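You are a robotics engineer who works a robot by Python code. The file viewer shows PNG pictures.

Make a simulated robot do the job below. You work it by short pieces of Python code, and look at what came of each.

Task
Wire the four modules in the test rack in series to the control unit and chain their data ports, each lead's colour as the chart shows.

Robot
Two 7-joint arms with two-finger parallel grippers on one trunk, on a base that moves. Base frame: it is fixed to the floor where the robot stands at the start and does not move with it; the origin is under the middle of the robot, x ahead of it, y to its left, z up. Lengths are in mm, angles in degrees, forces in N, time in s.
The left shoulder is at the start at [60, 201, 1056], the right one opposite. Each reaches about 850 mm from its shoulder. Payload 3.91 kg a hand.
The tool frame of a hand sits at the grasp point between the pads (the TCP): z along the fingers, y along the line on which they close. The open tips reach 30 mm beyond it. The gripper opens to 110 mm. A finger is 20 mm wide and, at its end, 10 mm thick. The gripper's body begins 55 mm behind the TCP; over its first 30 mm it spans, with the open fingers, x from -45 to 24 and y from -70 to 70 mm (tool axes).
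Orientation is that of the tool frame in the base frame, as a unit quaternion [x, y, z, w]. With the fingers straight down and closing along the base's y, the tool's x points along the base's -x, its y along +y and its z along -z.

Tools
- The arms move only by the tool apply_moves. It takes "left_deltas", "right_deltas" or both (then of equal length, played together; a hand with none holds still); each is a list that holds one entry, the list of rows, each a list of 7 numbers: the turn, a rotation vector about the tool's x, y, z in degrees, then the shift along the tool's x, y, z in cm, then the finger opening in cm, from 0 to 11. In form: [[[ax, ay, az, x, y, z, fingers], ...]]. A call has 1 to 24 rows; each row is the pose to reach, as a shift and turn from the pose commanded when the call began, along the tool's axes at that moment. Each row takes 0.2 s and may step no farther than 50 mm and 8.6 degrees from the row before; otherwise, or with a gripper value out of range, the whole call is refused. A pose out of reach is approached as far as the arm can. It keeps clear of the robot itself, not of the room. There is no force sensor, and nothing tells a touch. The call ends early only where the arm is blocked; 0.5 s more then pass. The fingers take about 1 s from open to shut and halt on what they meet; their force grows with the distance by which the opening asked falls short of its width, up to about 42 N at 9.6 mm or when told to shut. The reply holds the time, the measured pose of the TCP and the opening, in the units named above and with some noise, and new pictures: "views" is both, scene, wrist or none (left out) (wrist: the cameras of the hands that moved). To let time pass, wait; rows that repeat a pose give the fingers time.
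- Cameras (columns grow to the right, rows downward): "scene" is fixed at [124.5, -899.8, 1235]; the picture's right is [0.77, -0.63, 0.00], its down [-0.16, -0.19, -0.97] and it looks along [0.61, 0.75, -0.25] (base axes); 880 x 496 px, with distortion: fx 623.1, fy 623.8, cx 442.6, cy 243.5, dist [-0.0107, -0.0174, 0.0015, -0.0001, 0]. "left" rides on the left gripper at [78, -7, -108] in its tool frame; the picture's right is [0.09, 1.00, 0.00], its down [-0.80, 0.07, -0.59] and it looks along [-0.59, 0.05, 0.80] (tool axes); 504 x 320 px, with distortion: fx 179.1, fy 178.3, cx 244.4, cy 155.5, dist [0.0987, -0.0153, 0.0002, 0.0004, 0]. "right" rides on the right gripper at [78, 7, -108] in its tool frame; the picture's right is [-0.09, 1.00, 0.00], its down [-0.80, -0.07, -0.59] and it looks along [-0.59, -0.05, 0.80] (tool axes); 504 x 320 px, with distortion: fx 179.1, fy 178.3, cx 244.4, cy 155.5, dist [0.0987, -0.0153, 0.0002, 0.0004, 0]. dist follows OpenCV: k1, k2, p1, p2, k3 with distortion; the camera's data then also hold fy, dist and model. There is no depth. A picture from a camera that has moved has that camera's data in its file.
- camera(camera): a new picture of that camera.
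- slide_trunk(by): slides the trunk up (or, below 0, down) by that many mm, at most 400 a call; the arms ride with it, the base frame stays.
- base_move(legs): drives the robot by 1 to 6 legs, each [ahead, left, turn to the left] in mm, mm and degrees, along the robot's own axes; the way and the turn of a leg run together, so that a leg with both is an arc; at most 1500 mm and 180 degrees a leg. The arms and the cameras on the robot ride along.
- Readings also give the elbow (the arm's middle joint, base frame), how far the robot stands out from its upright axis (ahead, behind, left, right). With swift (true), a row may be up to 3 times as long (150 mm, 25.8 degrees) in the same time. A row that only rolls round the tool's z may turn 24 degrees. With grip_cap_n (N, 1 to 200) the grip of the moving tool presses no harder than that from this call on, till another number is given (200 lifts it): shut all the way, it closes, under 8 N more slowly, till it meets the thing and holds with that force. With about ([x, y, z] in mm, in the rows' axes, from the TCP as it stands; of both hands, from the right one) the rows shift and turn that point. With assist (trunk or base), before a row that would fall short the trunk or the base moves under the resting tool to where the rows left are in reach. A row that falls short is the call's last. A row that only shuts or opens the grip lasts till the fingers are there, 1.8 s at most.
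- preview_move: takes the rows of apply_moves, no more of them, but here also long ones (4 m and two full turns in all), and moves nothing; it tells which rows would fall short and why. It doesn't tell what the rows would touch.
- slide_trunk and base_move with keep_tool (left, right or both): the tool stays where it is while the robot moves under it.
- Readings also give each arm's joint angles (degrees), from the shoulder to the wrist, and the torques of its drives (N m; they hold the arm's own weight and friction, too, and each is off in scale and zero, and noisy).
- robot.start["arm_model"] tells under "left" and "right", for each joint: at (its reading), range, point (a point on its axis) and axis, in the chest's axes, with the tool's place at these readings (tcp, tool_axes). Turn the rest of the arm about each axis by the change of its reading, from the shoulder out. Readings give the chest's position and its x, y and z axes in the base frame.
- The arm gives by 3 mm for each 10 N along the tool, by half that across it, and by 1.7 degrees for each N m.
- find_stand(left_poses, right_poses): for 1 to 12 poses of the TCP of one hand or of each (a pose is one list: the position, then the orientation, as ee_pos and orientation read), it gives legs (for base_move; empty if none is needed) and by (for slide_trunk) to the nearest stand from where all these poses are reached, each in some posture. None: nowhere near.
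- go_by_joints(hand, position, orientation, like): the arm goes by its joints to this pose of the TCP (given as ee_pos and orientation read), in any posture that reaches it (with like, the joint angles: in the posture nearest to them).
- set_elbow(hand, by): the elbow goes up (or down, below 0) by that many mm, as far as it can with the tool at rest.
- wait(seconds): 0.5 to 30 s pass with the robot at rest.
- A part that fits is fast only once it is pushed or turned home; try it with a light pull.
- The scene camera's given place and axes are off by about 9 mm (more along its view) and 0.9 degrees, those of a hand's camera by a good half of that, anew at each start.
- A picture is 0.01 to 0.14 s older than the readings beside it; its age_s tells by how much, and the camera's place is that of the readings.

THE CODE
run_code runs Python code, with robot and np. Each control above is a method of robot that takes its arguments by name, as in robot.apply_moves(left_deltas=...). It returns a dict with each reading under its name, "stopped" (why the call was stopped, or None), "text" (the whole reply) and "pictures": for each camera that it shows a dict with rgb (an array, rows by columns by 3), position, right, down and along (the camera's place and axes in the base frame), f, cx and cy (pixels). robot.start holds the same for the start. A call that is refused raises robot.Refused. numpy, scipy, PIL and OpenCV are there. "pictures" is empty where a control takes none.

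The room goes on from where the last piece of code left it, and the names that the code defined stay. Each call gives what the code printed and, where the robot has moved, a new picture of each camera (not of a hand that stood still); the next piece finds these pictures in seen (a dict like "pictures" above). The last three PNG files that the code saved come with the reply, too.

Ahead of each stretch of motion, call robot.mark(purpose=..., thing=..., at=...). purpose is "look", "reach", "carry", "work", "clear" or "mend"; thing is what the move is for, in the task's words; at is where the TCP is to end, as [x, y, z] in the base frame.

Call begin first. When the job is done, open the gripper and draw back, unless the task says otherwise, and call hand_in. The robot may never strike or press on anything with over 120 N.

Request:
begin()

```text
The code runs in /workdir/runs/start0.
t: 0.0
left_ee_pos: [355.0, 125.1, 1268.1]
left_orientation: [0.0, 1.0, 0.0, -0.001]
left_width: 110.0
left_joint angles: [-36.3, 9.3, -0.2, 74.7, -16.8, 107.4, 32.6]
left_joint torques: [-2.63, -5.2, 1.72, -5.61, 0.02, -0.02, 0.03]
left_elbow: [103.8, 285.3, 1378.7]
right_ee_pos: [245.8, -414.7, 1200.2]
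right_orientation: [0.0, 1.0, -0.001, -0.001]
right_width: 109.9
right_joint angles: [41.7, -17.9, 11.5, 92.8, -13.7, 94.2, -32.7]
right_joint torques: [-0.55, -4.76, 1.55, -6.45, -0.01, 0.09, -0.01]
right_elbow: [-17.4, -247.0, 1382.5]
trunk travel left (down, up): [-500.0, 90.0]
robot x, y, heading: [1.2, 3.7, 0.0]
stands out: [408.0, 287.0, 363.0, 486.0]
chest position: [-0.5, -1.6, 1056.4]
chest axes: [[1.0, 0.0, -0.0008], [0.0, 1.0, 0.0004], [0.0008, -0.0004, 1.0]]
at 0 s; pictures: scene, right, left
```

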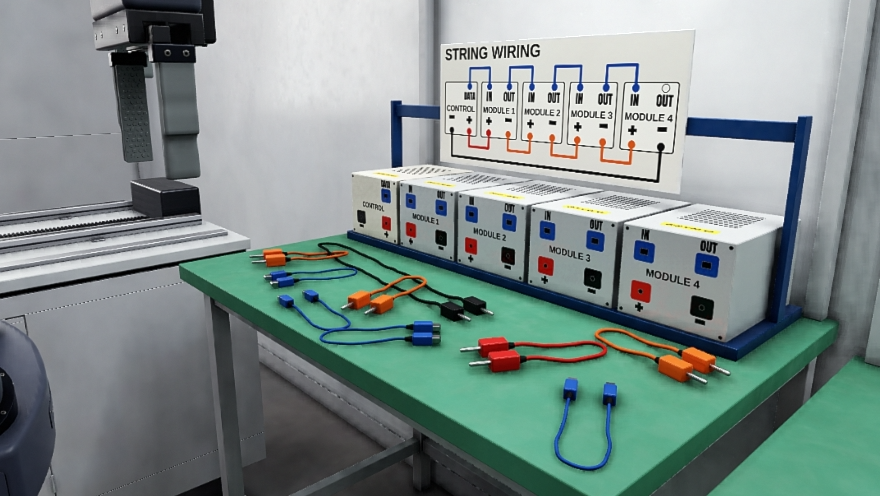

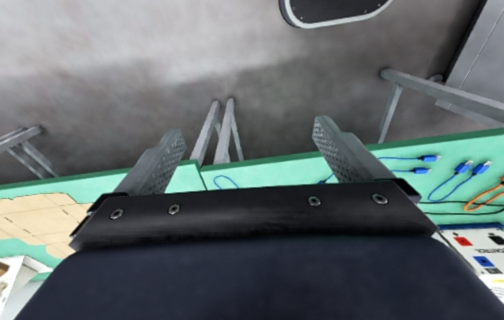

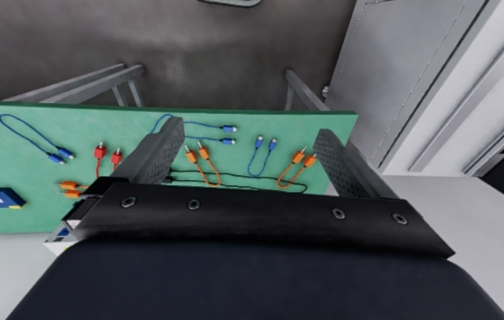

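```python
from PIL import Image
import cv2, json
s=robot.start
print(s.keys())
for k,p in s['pictures'].items():
    print(k,{a:b for a,b in p.items() if a!='rgb'})
print(s['arm_model'])
im=s['pictures']['scene']['rgb']
def crop(im,box,sc,name):
    I=Image.fromarray(im).crop(box); I=I.resize((int(I.width*sc),int(I.height*sc)),Image.LANCZOS); I.save(name)
crop(im,(420,20,720,200),4,'a.png')
crop(im,(330,150,800,360),3.2,'b.png')
crop(im,(230,220,760,480),2.8,'c.png')
```

```text
dict_keys(['stopped', 'text', 't', 'left_ee_pos', 'left_orientation', 'left_width', 'left_joint angles', 'left_joint torques', 'left_elbow', 'right_ee_pos', 'right_orientation', 'right_width', 'right_joint angles', 'right_joint torques', 'right_elbow', 'trunk travel left (down, up)', 'robot x, y, heading', 'stands out', 'chest position', 'chest axes', 'pictures', 'arm_model'])
scene {'position': array([ 124.5, -899.8, 1235. ]), 'right': array([ 0.7745, -0.6326,  0.    ]), 'down': array([-0.1557, -0.1907, -0.9692]), 'along': array([ 0.6132,  0.7506, -0.2462]), 'f': 623.1, 'cx': 442.6, 'cy': 243.5, 'fy': 623.8, 'dist': array([-0.0107, -0.0174,  0.0015, -0.0001,  0.    ]), 'model': 'radial', 'age_s': 0.068}
right {'position': array([ 166. , -407.8, 1309.6]), 'right': array([0.0884, 0.9961, 0.0021]), 'down': array([ 0.8018, -0.0724,  0.5932]), 'along': array([ 0.5911, -0.0508, -0.805 ]), 'f': 179.1, 'cx': 244.4, 'cy': 155.5, 'fy': 178.3, 'dist': array([ 0.0987, -0.0153,  0.0002,  0.0004,  0.    ]), 'model': 'radial', 'age_s': 0.027}
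left {'position': array([ 278. ,  118.5, 1376.5]), 'right': array([-0.089,  0.996, -0.   ]), 'down': array([0.8006, 0.0715, 0.5949]), 'along': array([ 0.5926,  0.0529, -0.8038]), 'f': 179.1, 'cx': 244.4, 'cy': 155.5, 'fy': 178.3, 'dist': array([ 0.0987, -0.0153,  0.0002,  0.0004,  0.    ]), 'model': 'radial', 'age_s': 0.042}
{'left': {'at': [-36.25, 9.32, -0.17, 74.72, -16.85, 107.36, 32.64], 'range': [[-129.0, 129.0], [-84.0, 118.0], [-147.0, 147.0], [2.0, 152.0], [-164.0, 164.0], [-115.0, 115.0], [-172.0, 172.0]], 'point': [[59.3, 146.6, -151.0], [59.2, 201.8, 0.2], [72.3, 227.0, 97.5], [103.0, 285.9, 324.6], [183.3, 234.5, 354.5], [353.7, 125.3, 418.0], [353.8, 125.3, 348.0]], 'axis': [[-0.0007, 0.3433, 0.9393], [0.5916, 0.7574, -0.2763], [-0.1298, -0.2488, -0.9598], [0.5893, 0.7592, -0.2765], [-0.8035, 0.5147, -0.2993], [0.5394, 0.8421, 0.0001], [-0.0008, 0.0004, 1.0]], 'slides': [False, False, False, False, False, False, False], 'tcp': [353.9, 125.2, 213.0], 'tool_axes': [[-1.0, 0.0, -0.0008], [0.0, 1.0, -0.0004], [0.0008, -0.0004, -1.0]]}, 'right': {'at': [41.69, -17.87, 11.48, 92.83, -13.74, 94.19, -32.71], 'range': [[-129.0, 129.0], [-84.0, 118.0], [-147.0, 147.0], [2.0, 152.0], [-164.0, 164.0], [-115.0, 115.0], [-172.0, 172.0]], 'point': [[59.3, -145.9, -150.9], [59.2, -201.0, 0.3], [35.9, -214.6, 98.1], [-18.5, -246.4, 326.2], [65.3, -300.2, 333.5], [243.3, -414.5, 349.2], [243.3, -414.5, 279.2]], 'axis': [[0.0007, 0.3425, -0.9395], [0.6649, 0.7016, 0.2563], [-0.2299, -0.1343, 0.9639], [0.5101, 0.8269, 0.2369], [0.8392, -0.5388, 0.0737], [0.5403, 0.8415, 0.0001], [0.0006, -0.0003, -1.0]], 'slides': [False, False, False, False, False, False, False], 'tcp': [243.4, -414.6, 144.2], 'tool_axes': [[-1.0, -0.0001, -0.0006], [-0.0001, 1.0, -0.0003], [0.0006, -0.0003,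 -1.0]]}}
at 0 s; pictures: a.png, b.png, c.png
```

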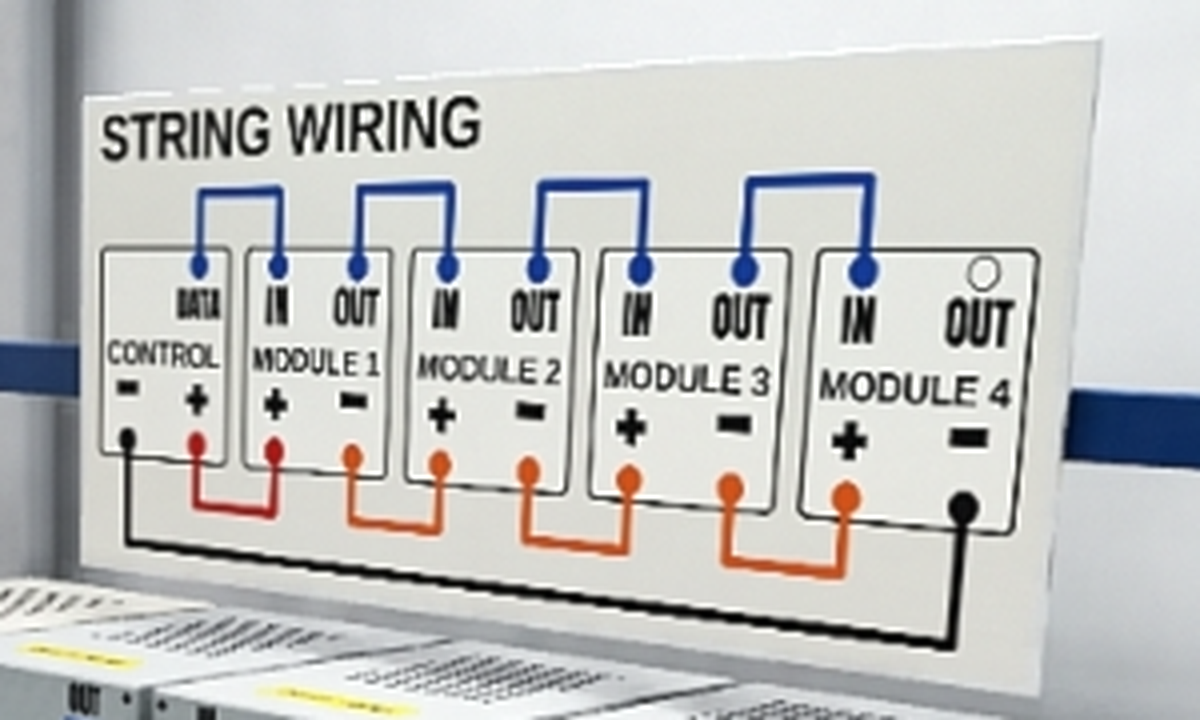

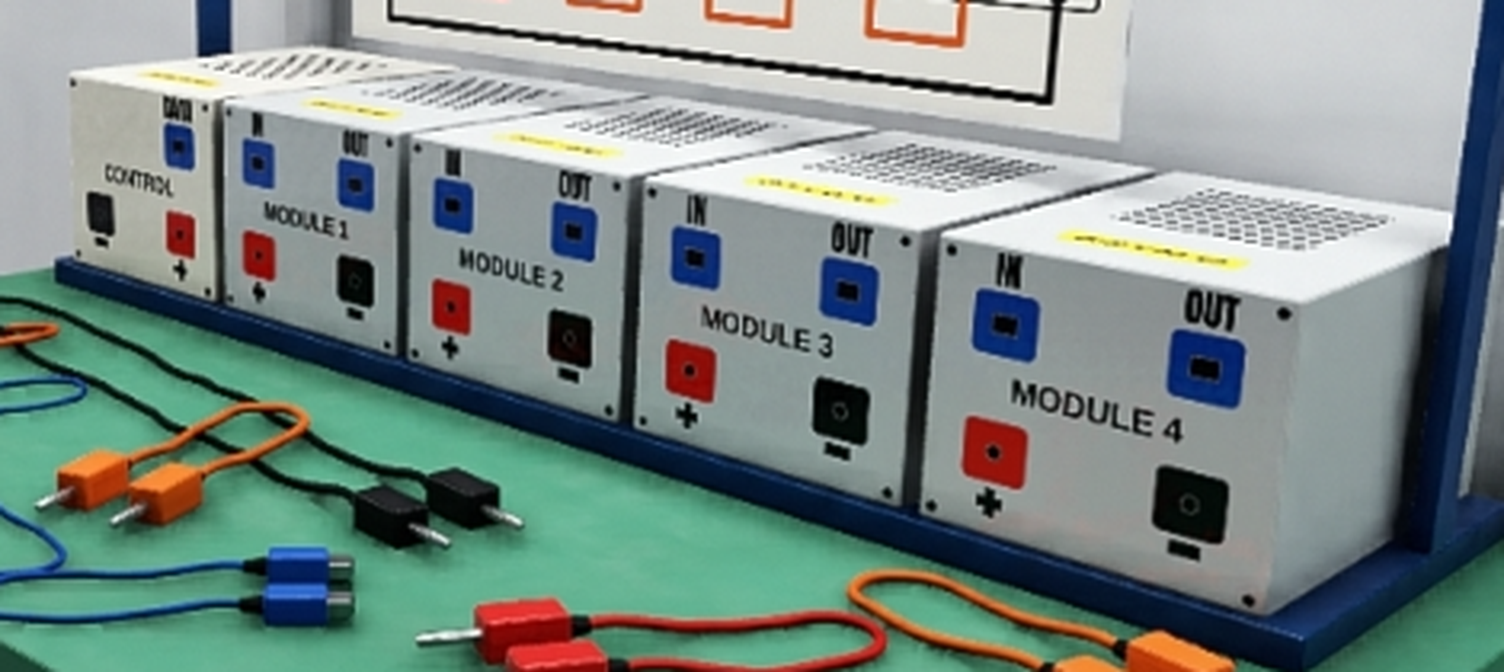

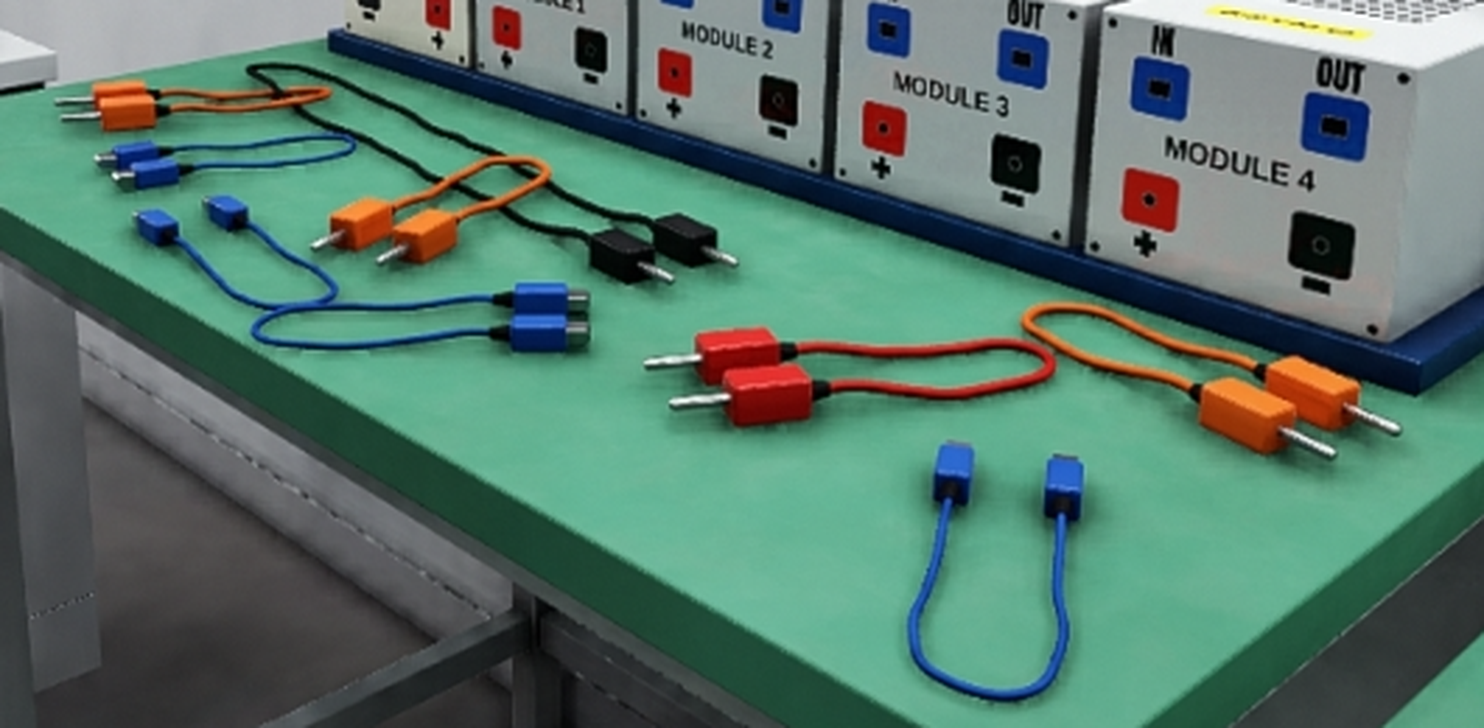

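```python
P0=s['pictures']
crop(P0['left']['rgb'],(0,70,380,250),4,'a.png')
crop(P0['right']['rgb'],(180,110,504,290),4.5,'b.png')
from scipy.spatial.transform import Rotation as Rot
def K(p): return np.array([[p['f'],0,p['cx']],[0,p['fy'],p['cy']],[0,0,1.]])
def Rm(p):
    M=np.array([p['right'],p['down'],p['along']],float)
    u,_,vt=np.linalg.svd(M); return u@vt
def ray(p,uv):
    q=cv2.undistortPointsIter(np.array([[uv]],float),K(p),np.array(p['dist']),None,None,(3,100,1e-9))[0,0]
    d=Rm(p).T@np.array([q[0],q[1],1.]); return np.array(p['position'],float),d/np.linalg.norm(d)
def proj(p,X):
    X=np.atleast_2d(np.array(X,float)); c=(X-p['position'])@Rm(p).T
    return cv2.projectPoints(c,np.zeros(3),np.zeros(3),K(p),np.array(p['dist']))[0][:,0]
def onz(p,uv,z):
    o,d=ray(p,uv); return o+d*(z-o[2])/d[2]
def tri(*obs):
    A=np.zeros((3,3));b=np.zeros(3);rs=[]
    for p,uv in obs:
        o,d=ray(p,uv);M=np.eye(3)-np.outer(d,d);A+=M;b+=M@o;rs.append((o,M))
    X=np.linalg.solve(A,b); return X,[round(float(np.linalg.norm(M@(X-o))),1) for o,M in rs]
np.set_printoptions(precision=1,suppress=True,linewidth=160)
```

```text
at 0 s; pictures: a.png, b.png
```

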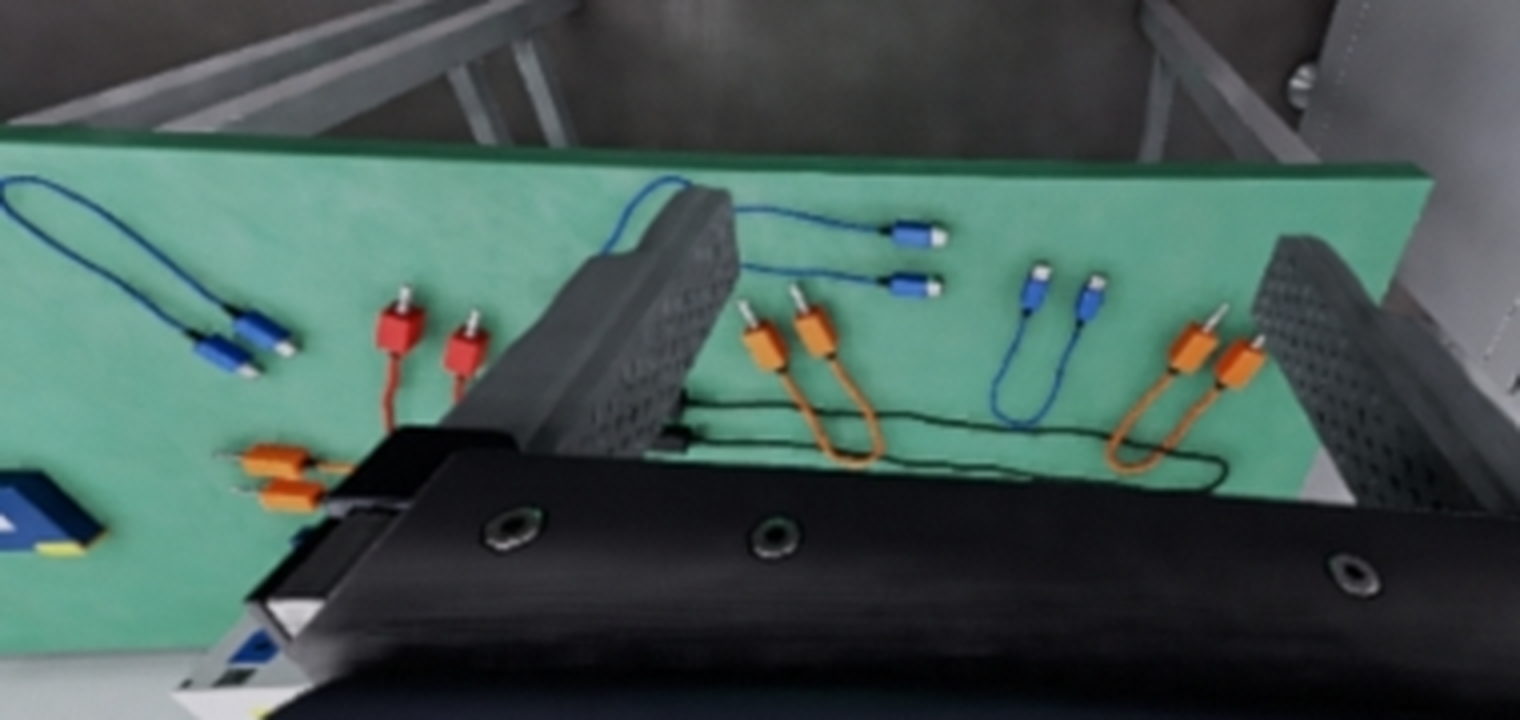

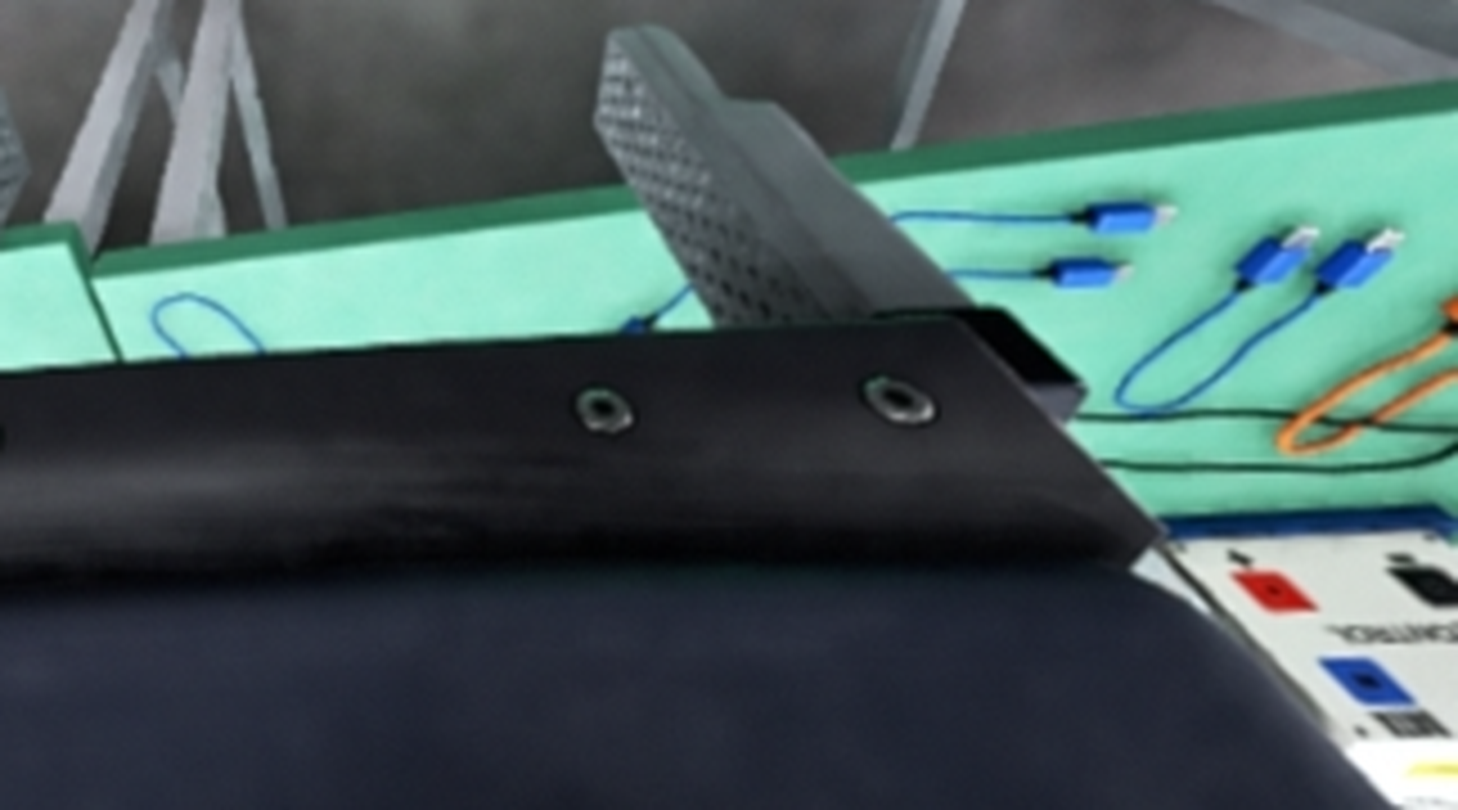

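```python
def cs(u,v): return ((u+.5)/2.8+230-.5,(v+.5)/2.8+220-.5)
def cl(u,v): return ((u+.5)/4-.5,(v+.5)/4+70-.5)
def cr(u,v): return ((u+.5)/4.5+180-.5,(v+.5)/4.5+110-.5)
def cb(u,v): return ((u+.5)/3.2+330-.5,(v+.5)/3.2+150-.5)
S,L,R=P0['scene'],P0['left'],P0['right']
for n,a,b,c in [('b2 near',(156,227),(913,236),(1121,216)),('b2 far',(226,212),(908,286),(1083,271)),
  ('b1 r',(155,174),(1036,293),(1270,259)),('b1 l',(135,156),(1090,303),(1352,263)),
  ('o1 r',(128,112),(1194,346),None),('o1 l',(120,95),(1240,366),None),
  ('o2 l',(361,223),(814,331),None),('o2 r',(426,235),(765,346),None),
  ('red l',(737,354),(466,352),None),('red r',(769,395),(400,326),None),
  ('o3 n',(1246,414),(274,461),None),('o3 f',(1312,392),(291,494),None),
  ('b4 l',(953,472),(261,331),None),('b4 r',(1063,487),(222,353),None)]:
    obs=[(S,cs(*a)),(L,cl(*b))]
    print(n,tri(*obs), tri((S,cs(*a)),(L,cl(*b)),(R,cr(*c))) if c else '', tri((L,cl(*b)),(R,cr(*c))) if c else '')
print('ctl+',tri((S,cb(180,234)),(R,cr(1273,590))),'data',tri((S,cb(179,147)),(R,cr(1366,681))))
print('corner',tri((S,(179,264)),(L,cl(1432,178))))
```

```text
b2 near (array([563.6,  88.2, 861.2]), [7.6, 7.6]) (array([558.7,  91.4, 862.5]), [12.6, 4.0, 10.2]) (array([548.4,  91. , 868.3]), [2.7, 2.7])
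b2 far (array([611.6,  85.5, 861.1]), [7.5, 7.5]) (array([606.2,  89.3, 862.7]), [13.1, 4.1, 11.2]) (array([593.9,  88.6, 870. ]), [3.0, 3.0])
b1 r (array([612.2, 194.9, 858.9]), [9.2, 9.2]) (array([606.4, 197.6, 860.5]), [14.7, 5.1, 11.3]) (array([593.4, 195.2, 867.5]), [2.5, 2.5])
b1 l (array([619. , 242.8, 858.9]), [9.8, 9.8]) (array([613. , 245.2, 861. ]), [15.2, 5.7, 11.4]) (array([599. , 241.6, 868.8]), [2.1, 2.1])
o1 r (array([657.7, 342.8, 861.6]), [12.0, 12.0])  
o1 l (array([673.4, 388.9, 863.6]), [10.7, 10.7])  
o2 l (array([664.4,   4.6, 863.5]), [7.4, 7.4])  
o2 r (array([684.7, -39.3, 863.2]), [7.0, 7.0])  
red l (array([ 711.5, -291.8,  863. ]), [5.1, 5.1])  
red r (array([ 689.9, -336.3,  861.4]), [6.1, 6.1])  
o3 n (array([ 856.9, -497.7,  862.7]), [2.9, 2.9])  
o3 f (array([ 905.2, -504.8,  862. ]), [3.6, 3.6])  
b4 l (array([ 703.3, -443.1,  859.9]), [3.8, 3.8])  
b4 r (array([ 730.1, -483.4,  859.8]), [3.9, 3.9])  
ctl+ (array([974.3, 375.1, 892.8]), [10.2, 10.2]) data (array([982.2, 383.2, 960.6]), [8.9, 8.9])
corner (array([491.4, 475.5, 855.4]), [12.8, 12.8])
at 0 s; pictures: none, as the robot has not moved
```

```python
import datetime
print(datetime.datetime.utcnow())
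r=robot.camera(camera='left'); print(r.keys()); print(r['text'])
ps=[];ims=[]
for i in range(8):
    r=robot.camera(camera='left'); p=r['pictures']['left']; ps.append(np.r_[p['position'],p['along']*1000,p['right']*1000]); ims.append(p['rgb'].astype(float))
ps=np.array(ps);print(ps); print(np.std(ims,0).mean())
socks={'C-':(100,213),'C+':(180,234),'CD':(179,147),'1+':(259,256),'1-':(355,281),'1I':(258,163),'1O':(355,184),'2+':(451,306),'2-':(570,339),'2I':(452,205),'2O':(573,231),'3+':(690,370),'3-':(839,411),'3I':(695,257),'3O':(848,290),'4+':(994,452),'4-':(1189,504),'4I':(1005,324),'4O':(1205,368)}
for k,v in socks.items():
    o,d=ray(S,cb(*v)); print(k,o+d*(975-o[0])/d[0], onz(S,cb(*v),897 if k[1] in '+-' else 962))
for n,uv in dict(fl=(179,264),fr=(640,496),br=(838,322),rackL=(347,238),rackR=(737,361)).items(): print(n,onz(S,uv,853))
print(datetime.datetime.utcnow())
```

```text
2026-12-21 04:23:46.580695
dict_keys(['stopped', 'text', 'taken', 'pictures'])
taken
[[ 278.   118.5 1376.5  592.6   52.9 -803.8  -89.   996.    -0. ]
 [ 278.   118.5 1376.5  592.6   52.9 -803.8  -89.   996.    -0. ]
 [ 278.   118.5 1376.5  592.6   52.9 -803.8  -89.   996.    -0. ]
 [ 278.   118.5 1376.5  592.6   52.9 -803.8  -89.   996.    -0. ]
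 [ 278.   118.5 1376.5  592.6   52.9 -803.8  -89.   996.    -0. ]
 [ 278.   118.5 1376.5  592.6   52.9 -803.8  -89.   996.    -0. ]
 [ 278.   118.5 1376.5  592.6   52.9 -803.8  -89.   996.    -0. ]
 [ 278.   118.5 1376.5  592.6   52.9 -803.8  -89.   996.    -0. ]]
5.625313705350301
C- [975.  481.5 900.7] [984.4 496.7 897. ]
C+ [975.  364.7 902.8] [989.9 386.8 897. ]
CD [975.  363.4 971.5] [1005.7  408.9  962. ]
1+ [975.  261.1 903.7] [992.3 284.7 897. ]
1- [975.  148.4 906. ] [998.2 177.  897. ]
1I [975.  260.9 973.4] [1012.2  311.7  962. ]
1O [975.  148.4 974.7] [1016.3  199.3  962. ]
2+ [975.   48.1 908. ] [1003.6   80.   897. ]
2- [975.  -62.1 908.9] [1006.2  -31.4  897. ]
2I [975.   48.2 975.7] [1020.1   98.5  962. ]
2O [975.  -62.3 977.1] [1024.7  -13.3  962. ]
3+ [ 975.  -160.   911.2] [1012.2 -127.6  897. ]
3- [ 975.  -266.4  912.2] [1015.1 -236.6  897. ]
3I [ 975.  -160.2  978.4] [1029.4 -112.9  962. ]
3O [ 975.  -267.5  979.7] [1033.9 -223.7  962. ]
4+ [ 975.  -362.6  914. ] [1020.1 -334.1  897. ]
4- [ 975.  -466.9  915.8] [1025.2 -441.4  897. ]
4I [ 975.  -362.9  980.8] [1037.8 -323.3  962. ]
4O [ 975.  -467.6  981.7] [1041.2 -434.   962. ]
fl [509.  492.3 853. ]
fr [ 600.2 -617.6  853. ]
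br [1253.3 -565.8  853. ]
rackL [921.4 465.7 853. ]
rackR [ 971.3 -530.5  853. ]
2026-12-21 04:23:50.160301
at 0 s; pictures: none, as the robot has not moved
```

```python
def snap(cam,n=8):
    ims=[]
    for i in range(n):
        p=robot.camera(camera=cam)['pictures'][cam]; ims.append(p['rgb'].astype(np.float32))
    p=dict(p); p['f32']=np.mean(ims,0); p['rgb']=np.clip(p['f32']+.5,0,255).astype(np.uint8); return p
S=snap('scene',12);L=snap('left',12);R=snap('right',12)
S0,L0,R0=S,L,R
def topmap(p,z,xr=(450,1050),yr=(-650,550),sc=1.25,grid=100):
    xs=np.arange(xr[1],xr[0],-1/sc); ys=np.arange(yr[1],yr[0],-1/sc)
    X,Y=np.meshgrid(xs,ys,indexing='ij'); Pw=np.stack([X,Y,np.full_like(X,z)],-1).reshape(-1,3)
    c=(Pw-p['position'])@Rm(p).T
    x=c[:,0]/c[:,2];y=c[:,1]/c[:,2];r2=x*x+y*y;k1,k2,p1,p2,k3=p['dist']
    f=1+k1*r2+k2*r2*r2
    u=p['f']*(x*f+2*p1*x*y+p2*(r2+2*x*x))+p['cx'];v=p['fy']*(y*f+p1*(r2+2*y*y)+2*p2*x*y)+p['cy']
    bad=(c[:,2]<=0)|(r2>4);u[bad]=-10
    im=cv2.remap(p['rgb'],u.reshape(X.shape).astype(np.float32),v.reshape(X.shape).astype(np.float32),cv2.INTER_CUBIC)
    if grid:
        for gx in range(int(np.ceil(xr[0]/grid))*grid,int(xr[1])+1,grid):
            r_=int(round((xr[1]-gx)*sc)); 
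            if 0<=r_<im.shape[0]: im[r_,::3]=255; cv2.putText(im,str(gx),(2,r_-3),0,.45,(255,255,0),1)
        for gy in range(int(np.ceil(yr[0]/grid))*grid,int(yr[1])+1,grid):
            c_=int(round((yr[1]-gy)*sc)); 
            if 0<=c_<im.shape[1]: im[::3,c_]=255; cv2.putText(im,str(gy),(c_+2,14),0,.45,(255,255,0),1)
    return im
Image.fromarray(topmap(S,855)).save('a.png');Image.fromarray(topmap(L,855)).save('b.png')
crop(S['rgb'],(40,0,280,200),4,'c.png')
```

```text
at 0 s; pictures: a.png, b.png, c.png
```

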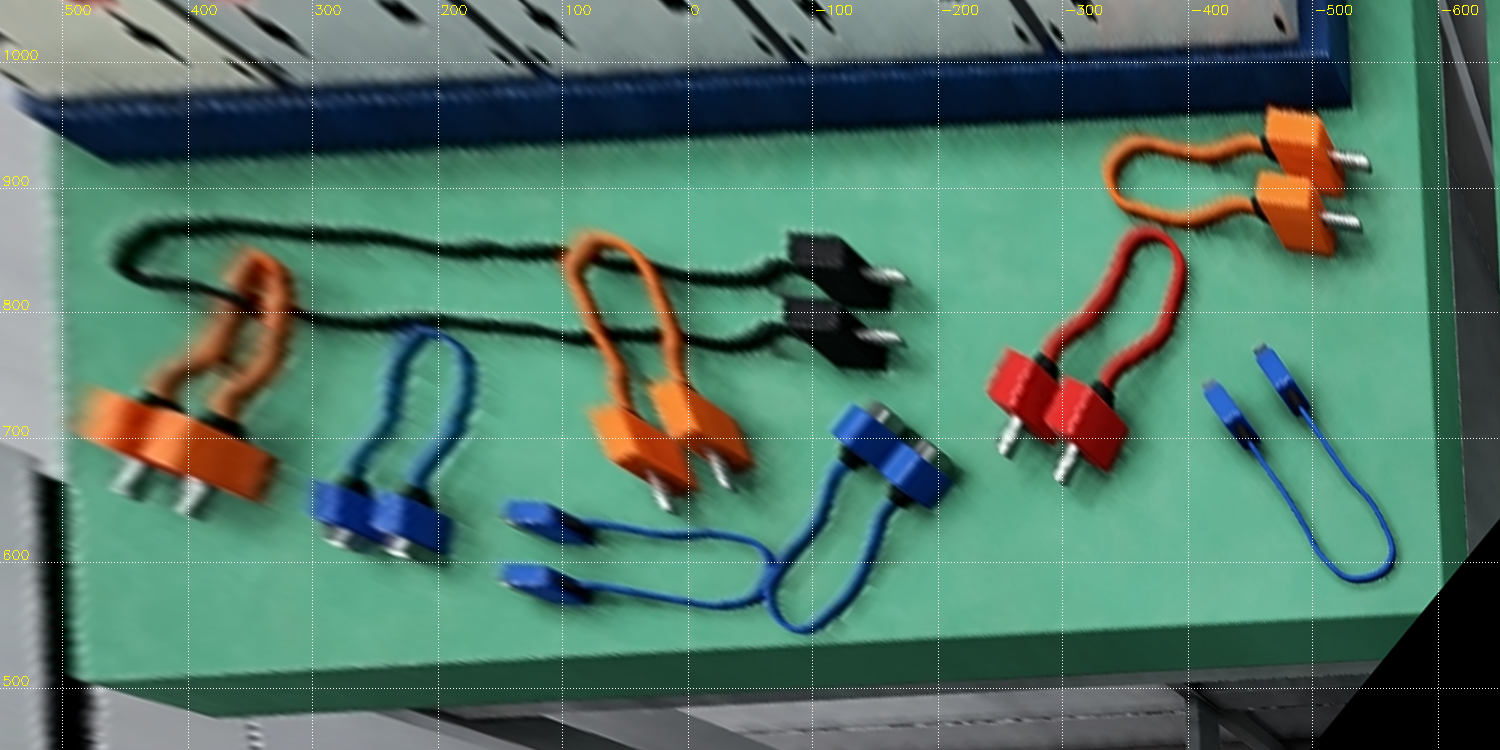

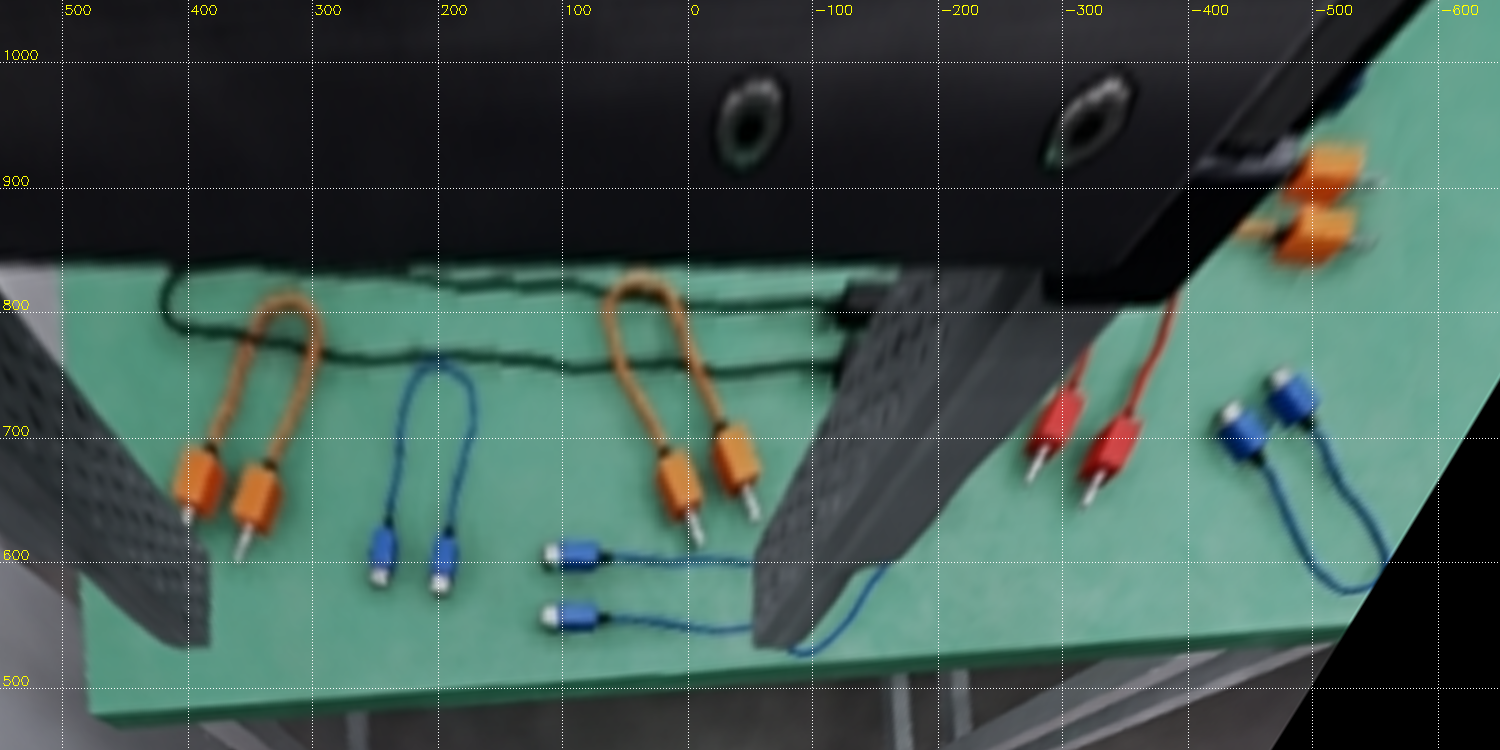

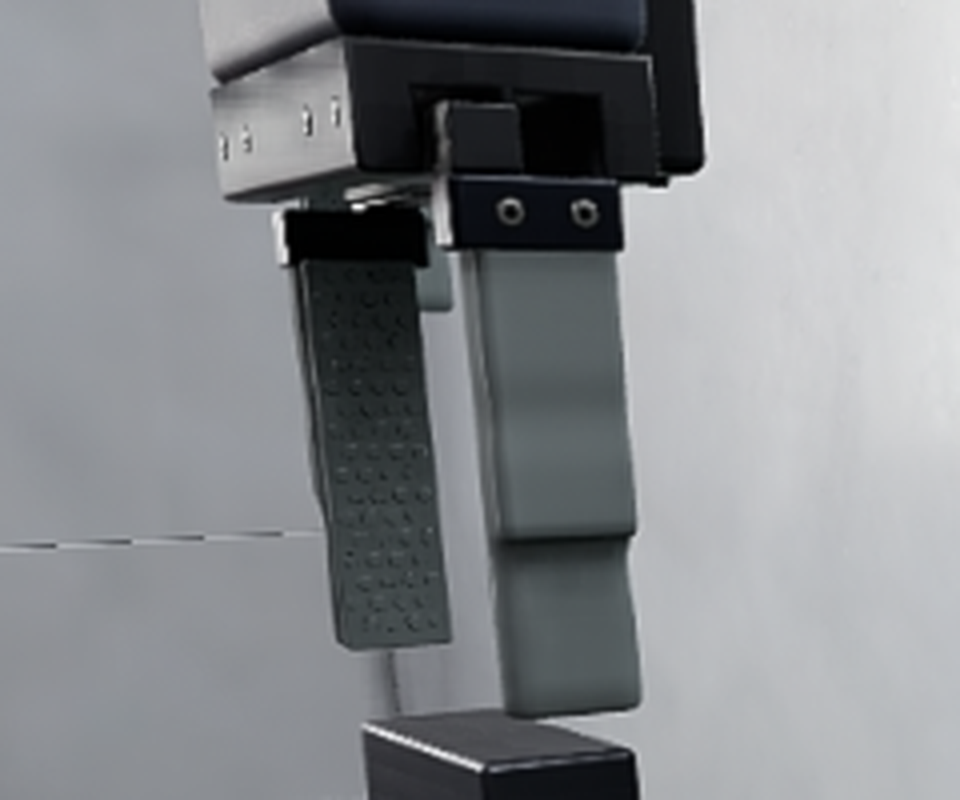

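```python
from scipy.optimize import least_squares
AM=s['arm_model']
def fk(h,q,full=False):
    m=AM[h];Rr=np.eye(3);t=np.zeros(3);pts=[]
    for i in range(7):
        a=np.array(m['axis'][i]);a=a/np.linalg.norm(a);p=np.array(m['point'][i])
        pts.append(Rr@p+t)
        Ri=Rot.from_rotvec(a*np.radians(q[i]-m['at'][i])).as_matrix()
        t=t+Rr@(p-Ri@p);Rr=Rr@Ri
    T=np.array(m['tool_axes']).T
    if full: return Rr@np.array(m['tcp'])+t,Rr@T,pts
    return Rr@np.array(m['tcp'])+t,Rr@T
def Rz(a): return Rot.from_euler('z',a,degrees=True).as_matrix()
def ori(psi,th):
    d=np.array([np.cos(np.radians(psi)),np.sin(np.radians(psi)),0]);e=np.array([0,0,1.]);c,s_=np.cos(np.radians(th)),np.sin(np.radians(th))
    z=s_*d-c*e;x=-c*d-s_*e;return np.array([x,np.cross(z,x),z]).T
def ik(h,pos,Rt,base,q0,w=0.02):
    # base: x,y,heading,chest z
    B=Rz(base[2]);pl=B.T@(np.array(pos)-np.array([base[0],base[1],base[3]]));Rl=B.T@Rt
    rg=np.array(AM[h]['range']);q0=np.clip(np.array(q0,float),rg[:,0]+2.1,rg[:,1]-2.1)
    def f(q):
        p,Rr=fk(h,q);return np.r_[p-pl,Rot.from_matrix(Rl.T@Rr).as_rotvec()*300,w*(q-q0)]
    r=least_squares(f,q0,bounds=(rg[:,0]+2,rg[:,1]-2))
    el=fk(h,r.x,True)[2][3]
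    return r.x,round(float(np.linalg.norm(r.fun[:6])),1),B@el+np.array([base[0],base[1],base[3]])
def follow(h,path,base,q):
    out=[]
    for (p0,ps0,t0),(p1,ps1,t1) in zip(path[:-1],path[1:]):
        n=int(max(abs(ps1-ps0)/20,np.linalg.norm(np.subtract(p1,p0))/80,1))+1;worst=0
        for u in np.linspace(0,1,n+1)[1:]:
            q,e,el=ik(h,np.array(p0)*(1-u)+np.array(p1)*u,ori(ps0*(1-u)+ps1*u,t0*(1-u)+t1*u),base,q);worst=max(worst,e)
        print(h,p1,ps1,t1,'q',q,'err',worst,'elbow',el)
    return q
qL=s['left_joint angles'];qR=s['right_joint angles']
for cz in (1056,1140):
  base=(260,0,3.5,cz);print(base)
  for ps in (-200,160):
    follow('left',[((600,140,1268),3.5,0),((657,343,880),ps,25),((910,160,910),3.5,25)],base,qL)
  for ps in (-155,205):
    follow('left',[((600,140,1268),3.5,0),((664,5,880),ps,25),((920,-60,910),3.5,25)],base,qL)
  follow('right',[((520,-400,1200),3.5,0),((857,-498,880),-88,25),((930,-260,910),3.5,25),((950,-450,910),3.5,25)],base,qR)
```

```text
(260, 0, 3.5, 1056)
left (657, 343, 880) -200 25 q [  43.6   53.7   52.9   93.7  -63.9   93.2 -170. ] err 0 elbow [ 488.7  461.7 1179.8]
left (910, 160, 910) 3.5 25 q [ -9.6  54.    0.6  73.6 -40.5  36.5  35.2] err 0 elbow [ 573.9  246.7 1259. ]
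left (657, 343, 880) 160 25 q [ -9.9  44.2 -28.3  93.7 -15.7  64.  155.7] err 0 elbow [ 535.6  264.3 1297.8]
left (910, 160, 910) 3.5 25 q [ -4.4  54.3   9.8  73.6 -50.5  39.8  40.5] err 0 elbow [ 577.   269.7 1248.7]
left (664, 5, 880) -155 25 q [  -9.1   57.    21.    88.6  -18.5   63.8 -117.2] err 0 elbow [ 584.8  242.9 1244.6]
left (920, -60, 910) 3.5 25 q [-44.6  78.4 -39.1  48.2  10.4  47.6  27.6] err 0 elbow [ 553.6   24.6 1200.3]
left (664, 5, 880) 205 25 q [-65.2 105.3 -96.7  93.6  85.6 113.  170. ] err 32.1 elbow [ 461.8  -94.7 1074.3]
left (920, -60, 910) 3.5 25 q [-53.4  99.2 -95.   48.2  77.5  64.8   6.5] err 0 elbow [ 521.7  -52.4 1097.7]
right (857, -498, 880) -88 25 q [ 21.6  52.3  -5.4  59.3 -44.9  57.2  88.9] err 0 elbow [ 589.5 -344.7 1217.1]
right (930, -260, 910) 3.5 25 q [ 22.5  48.8  23.7  74.3 -51.8  40.1  19.9] err 0 elbow [ 576.1 -350.3 1232.1]
right (950, -450, 910) 3.5 25 q [ 39.8  56.8  34.   48.5 -42.5  52.1 -13.3] err 0 elbow [ 562.5 -416.8 1168.3]
(260, 0, 3.5, 1140)
left (657, 343, 880) -200 25 q [  39.3   59.5   39.4   92.2  -66.2   81.1 -170. ] err 0 elbow [ 517.4  450.7 1238.1]
left (910, 160, 910) 3.5 25 q [-17.5  64.3 -18.6  73.5 -17.1  22.7  22.6] err 0 elbow [ 598.7  187.3 1309.7]
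left (657, 343, 880) 160 25 q [ -7.   56.  -29.8  92.2 -11.4  53.5 154.4] err 0 elbow [ 582.3  254.8 1329.6]
left (910, 160, 910) 3.5 25 q [ -4.   62.8   4.8  73.5 -55.1  30.6  46.3] err 0 elbow [ 603.9  256.4 1292.8]
left (664, 5, 880) -155 25 q [  -3.4   68.5   24.    87.1  -29.3   57.3 -113.8] err 0 elbow [ 618.5  248.9 1263.3]
left (920, -60, 910) 3.5 25 q [-42.1  86.1 -38.   48.1  11.   39.8  29.1] err 0 elbow [ 568.7   15.9 1239.5]
left (664, 5, 880) 205 25 q [-63.2 108.2 -85.2  92.4  90.  101.3 170. ] err 32.2 elbow [ 469.6  -91.1 1139.5]
left (920, -60, 910) 3.5 25 q [-51.6 105.3 -89.6  48.1  78.   56.2   7. ] err 0 elbow [ 525.5  -52.6 1144.2]
right (857, -498, 880) -88 25 q [ 19.7  61.9 -15.5  57.6 -37.6  47.6  89.4] err 0 elbow [ 620.8 -328.4 1255.5]
right (930, -260, 910) 3.5 25 q [ 20.7  56.5  15.   74.2 -52.8  29.5  22.3] err 0 elbow [ 604.  -338.3 1281.8]
right (950, -450, 910) 3.5 25 q [ 40.8  64.2  30.6  48.3 -42.8  43.9 -14.2] err 0 elbow [ 575.7 -419.8 1210.8]
at 0 s; pictures: none, as the robot has not moved
```

```python
VIEWS=[]  # dicts: cam, pic, tool pose
def pose(r,h): return np.array(r[h+'_ee_pos'],float),Rot.from_quat(r[h+'_orientation']).as_matrix()
def addview(cam,r,n=8,tag=''):
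    p=snap(cam,n); p['cam']=cam; p['tag']=tag; p['t']=r['t']
    if cam!='scene': p['tcp'],p['Rt']=pose(r,cam); p['width']=r[cam+'_width']
    VIEWS.append(p); return len(VIEWS)-1
for c in ('scene','left','right'): addview(c,s,12,'start')
robot.mark(purpose='reach',thing='orange lead',at=[530,-530,1200])
r=robot.base_move(legs=[[258,-138,3.5]]); print(r['text'])
iL=addview('left',r,12,'stand1');iR=addview('right',r,12,'stand1')
crop(VIEWS[iL]['rgb'],(0,0,504,220),3,'a.png');crop(VIEWS[iR]['rgb'],(0,0,504,220),3,'b.png')
```

```text
t: 2.4
left_ee_pos: [606.2, 13.2, 1267.8]
left_orientation: [-0.03, 1.0, 0.0, -0.001]
left_width: 110.0
left_joint angles: [-36.2, 9.4, -0.2, 74.6, -16.8, 107.4, 32.6]
left_joint torques: [-2.48, -5.23, 1.69, -5.71, 0.01, 0.01, 0.06]
left_elbow: [344.6, 161.2, 1380.3]
right_ee_pos: [527.7, -532.7, 1199.9]
right_orientation: [-0.03, 1.0, 0.001, -0.001]
right_width: 109.9
right_joint angles: [41.7, -17.8, 11.6, 92.7, -13.8, 94.3, -32.6]
right_joint torques: [-0.58, -4.68, 1.53, -6.63, 0.0, 0.12, -0.04]
right_elbow: [254.4, -378.2, 1379.9]
trunk travel left (down, up): [-500.0, 90.0]
robot x, y, heading: [256.9, -131.7, 3.4]
stands out: [409.0, 287.0, 363.0, 486.0]
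chest position: [259.1, -131.2, 1056.7]
chest axes: [[0.9983, 0.0589, -0.0011], [-0.0589, 0.9983, 0.0005], [0.0011, -0.0004, 1.0]]
at 2 s; pictures: scene, right, left, a.png, b.png
```

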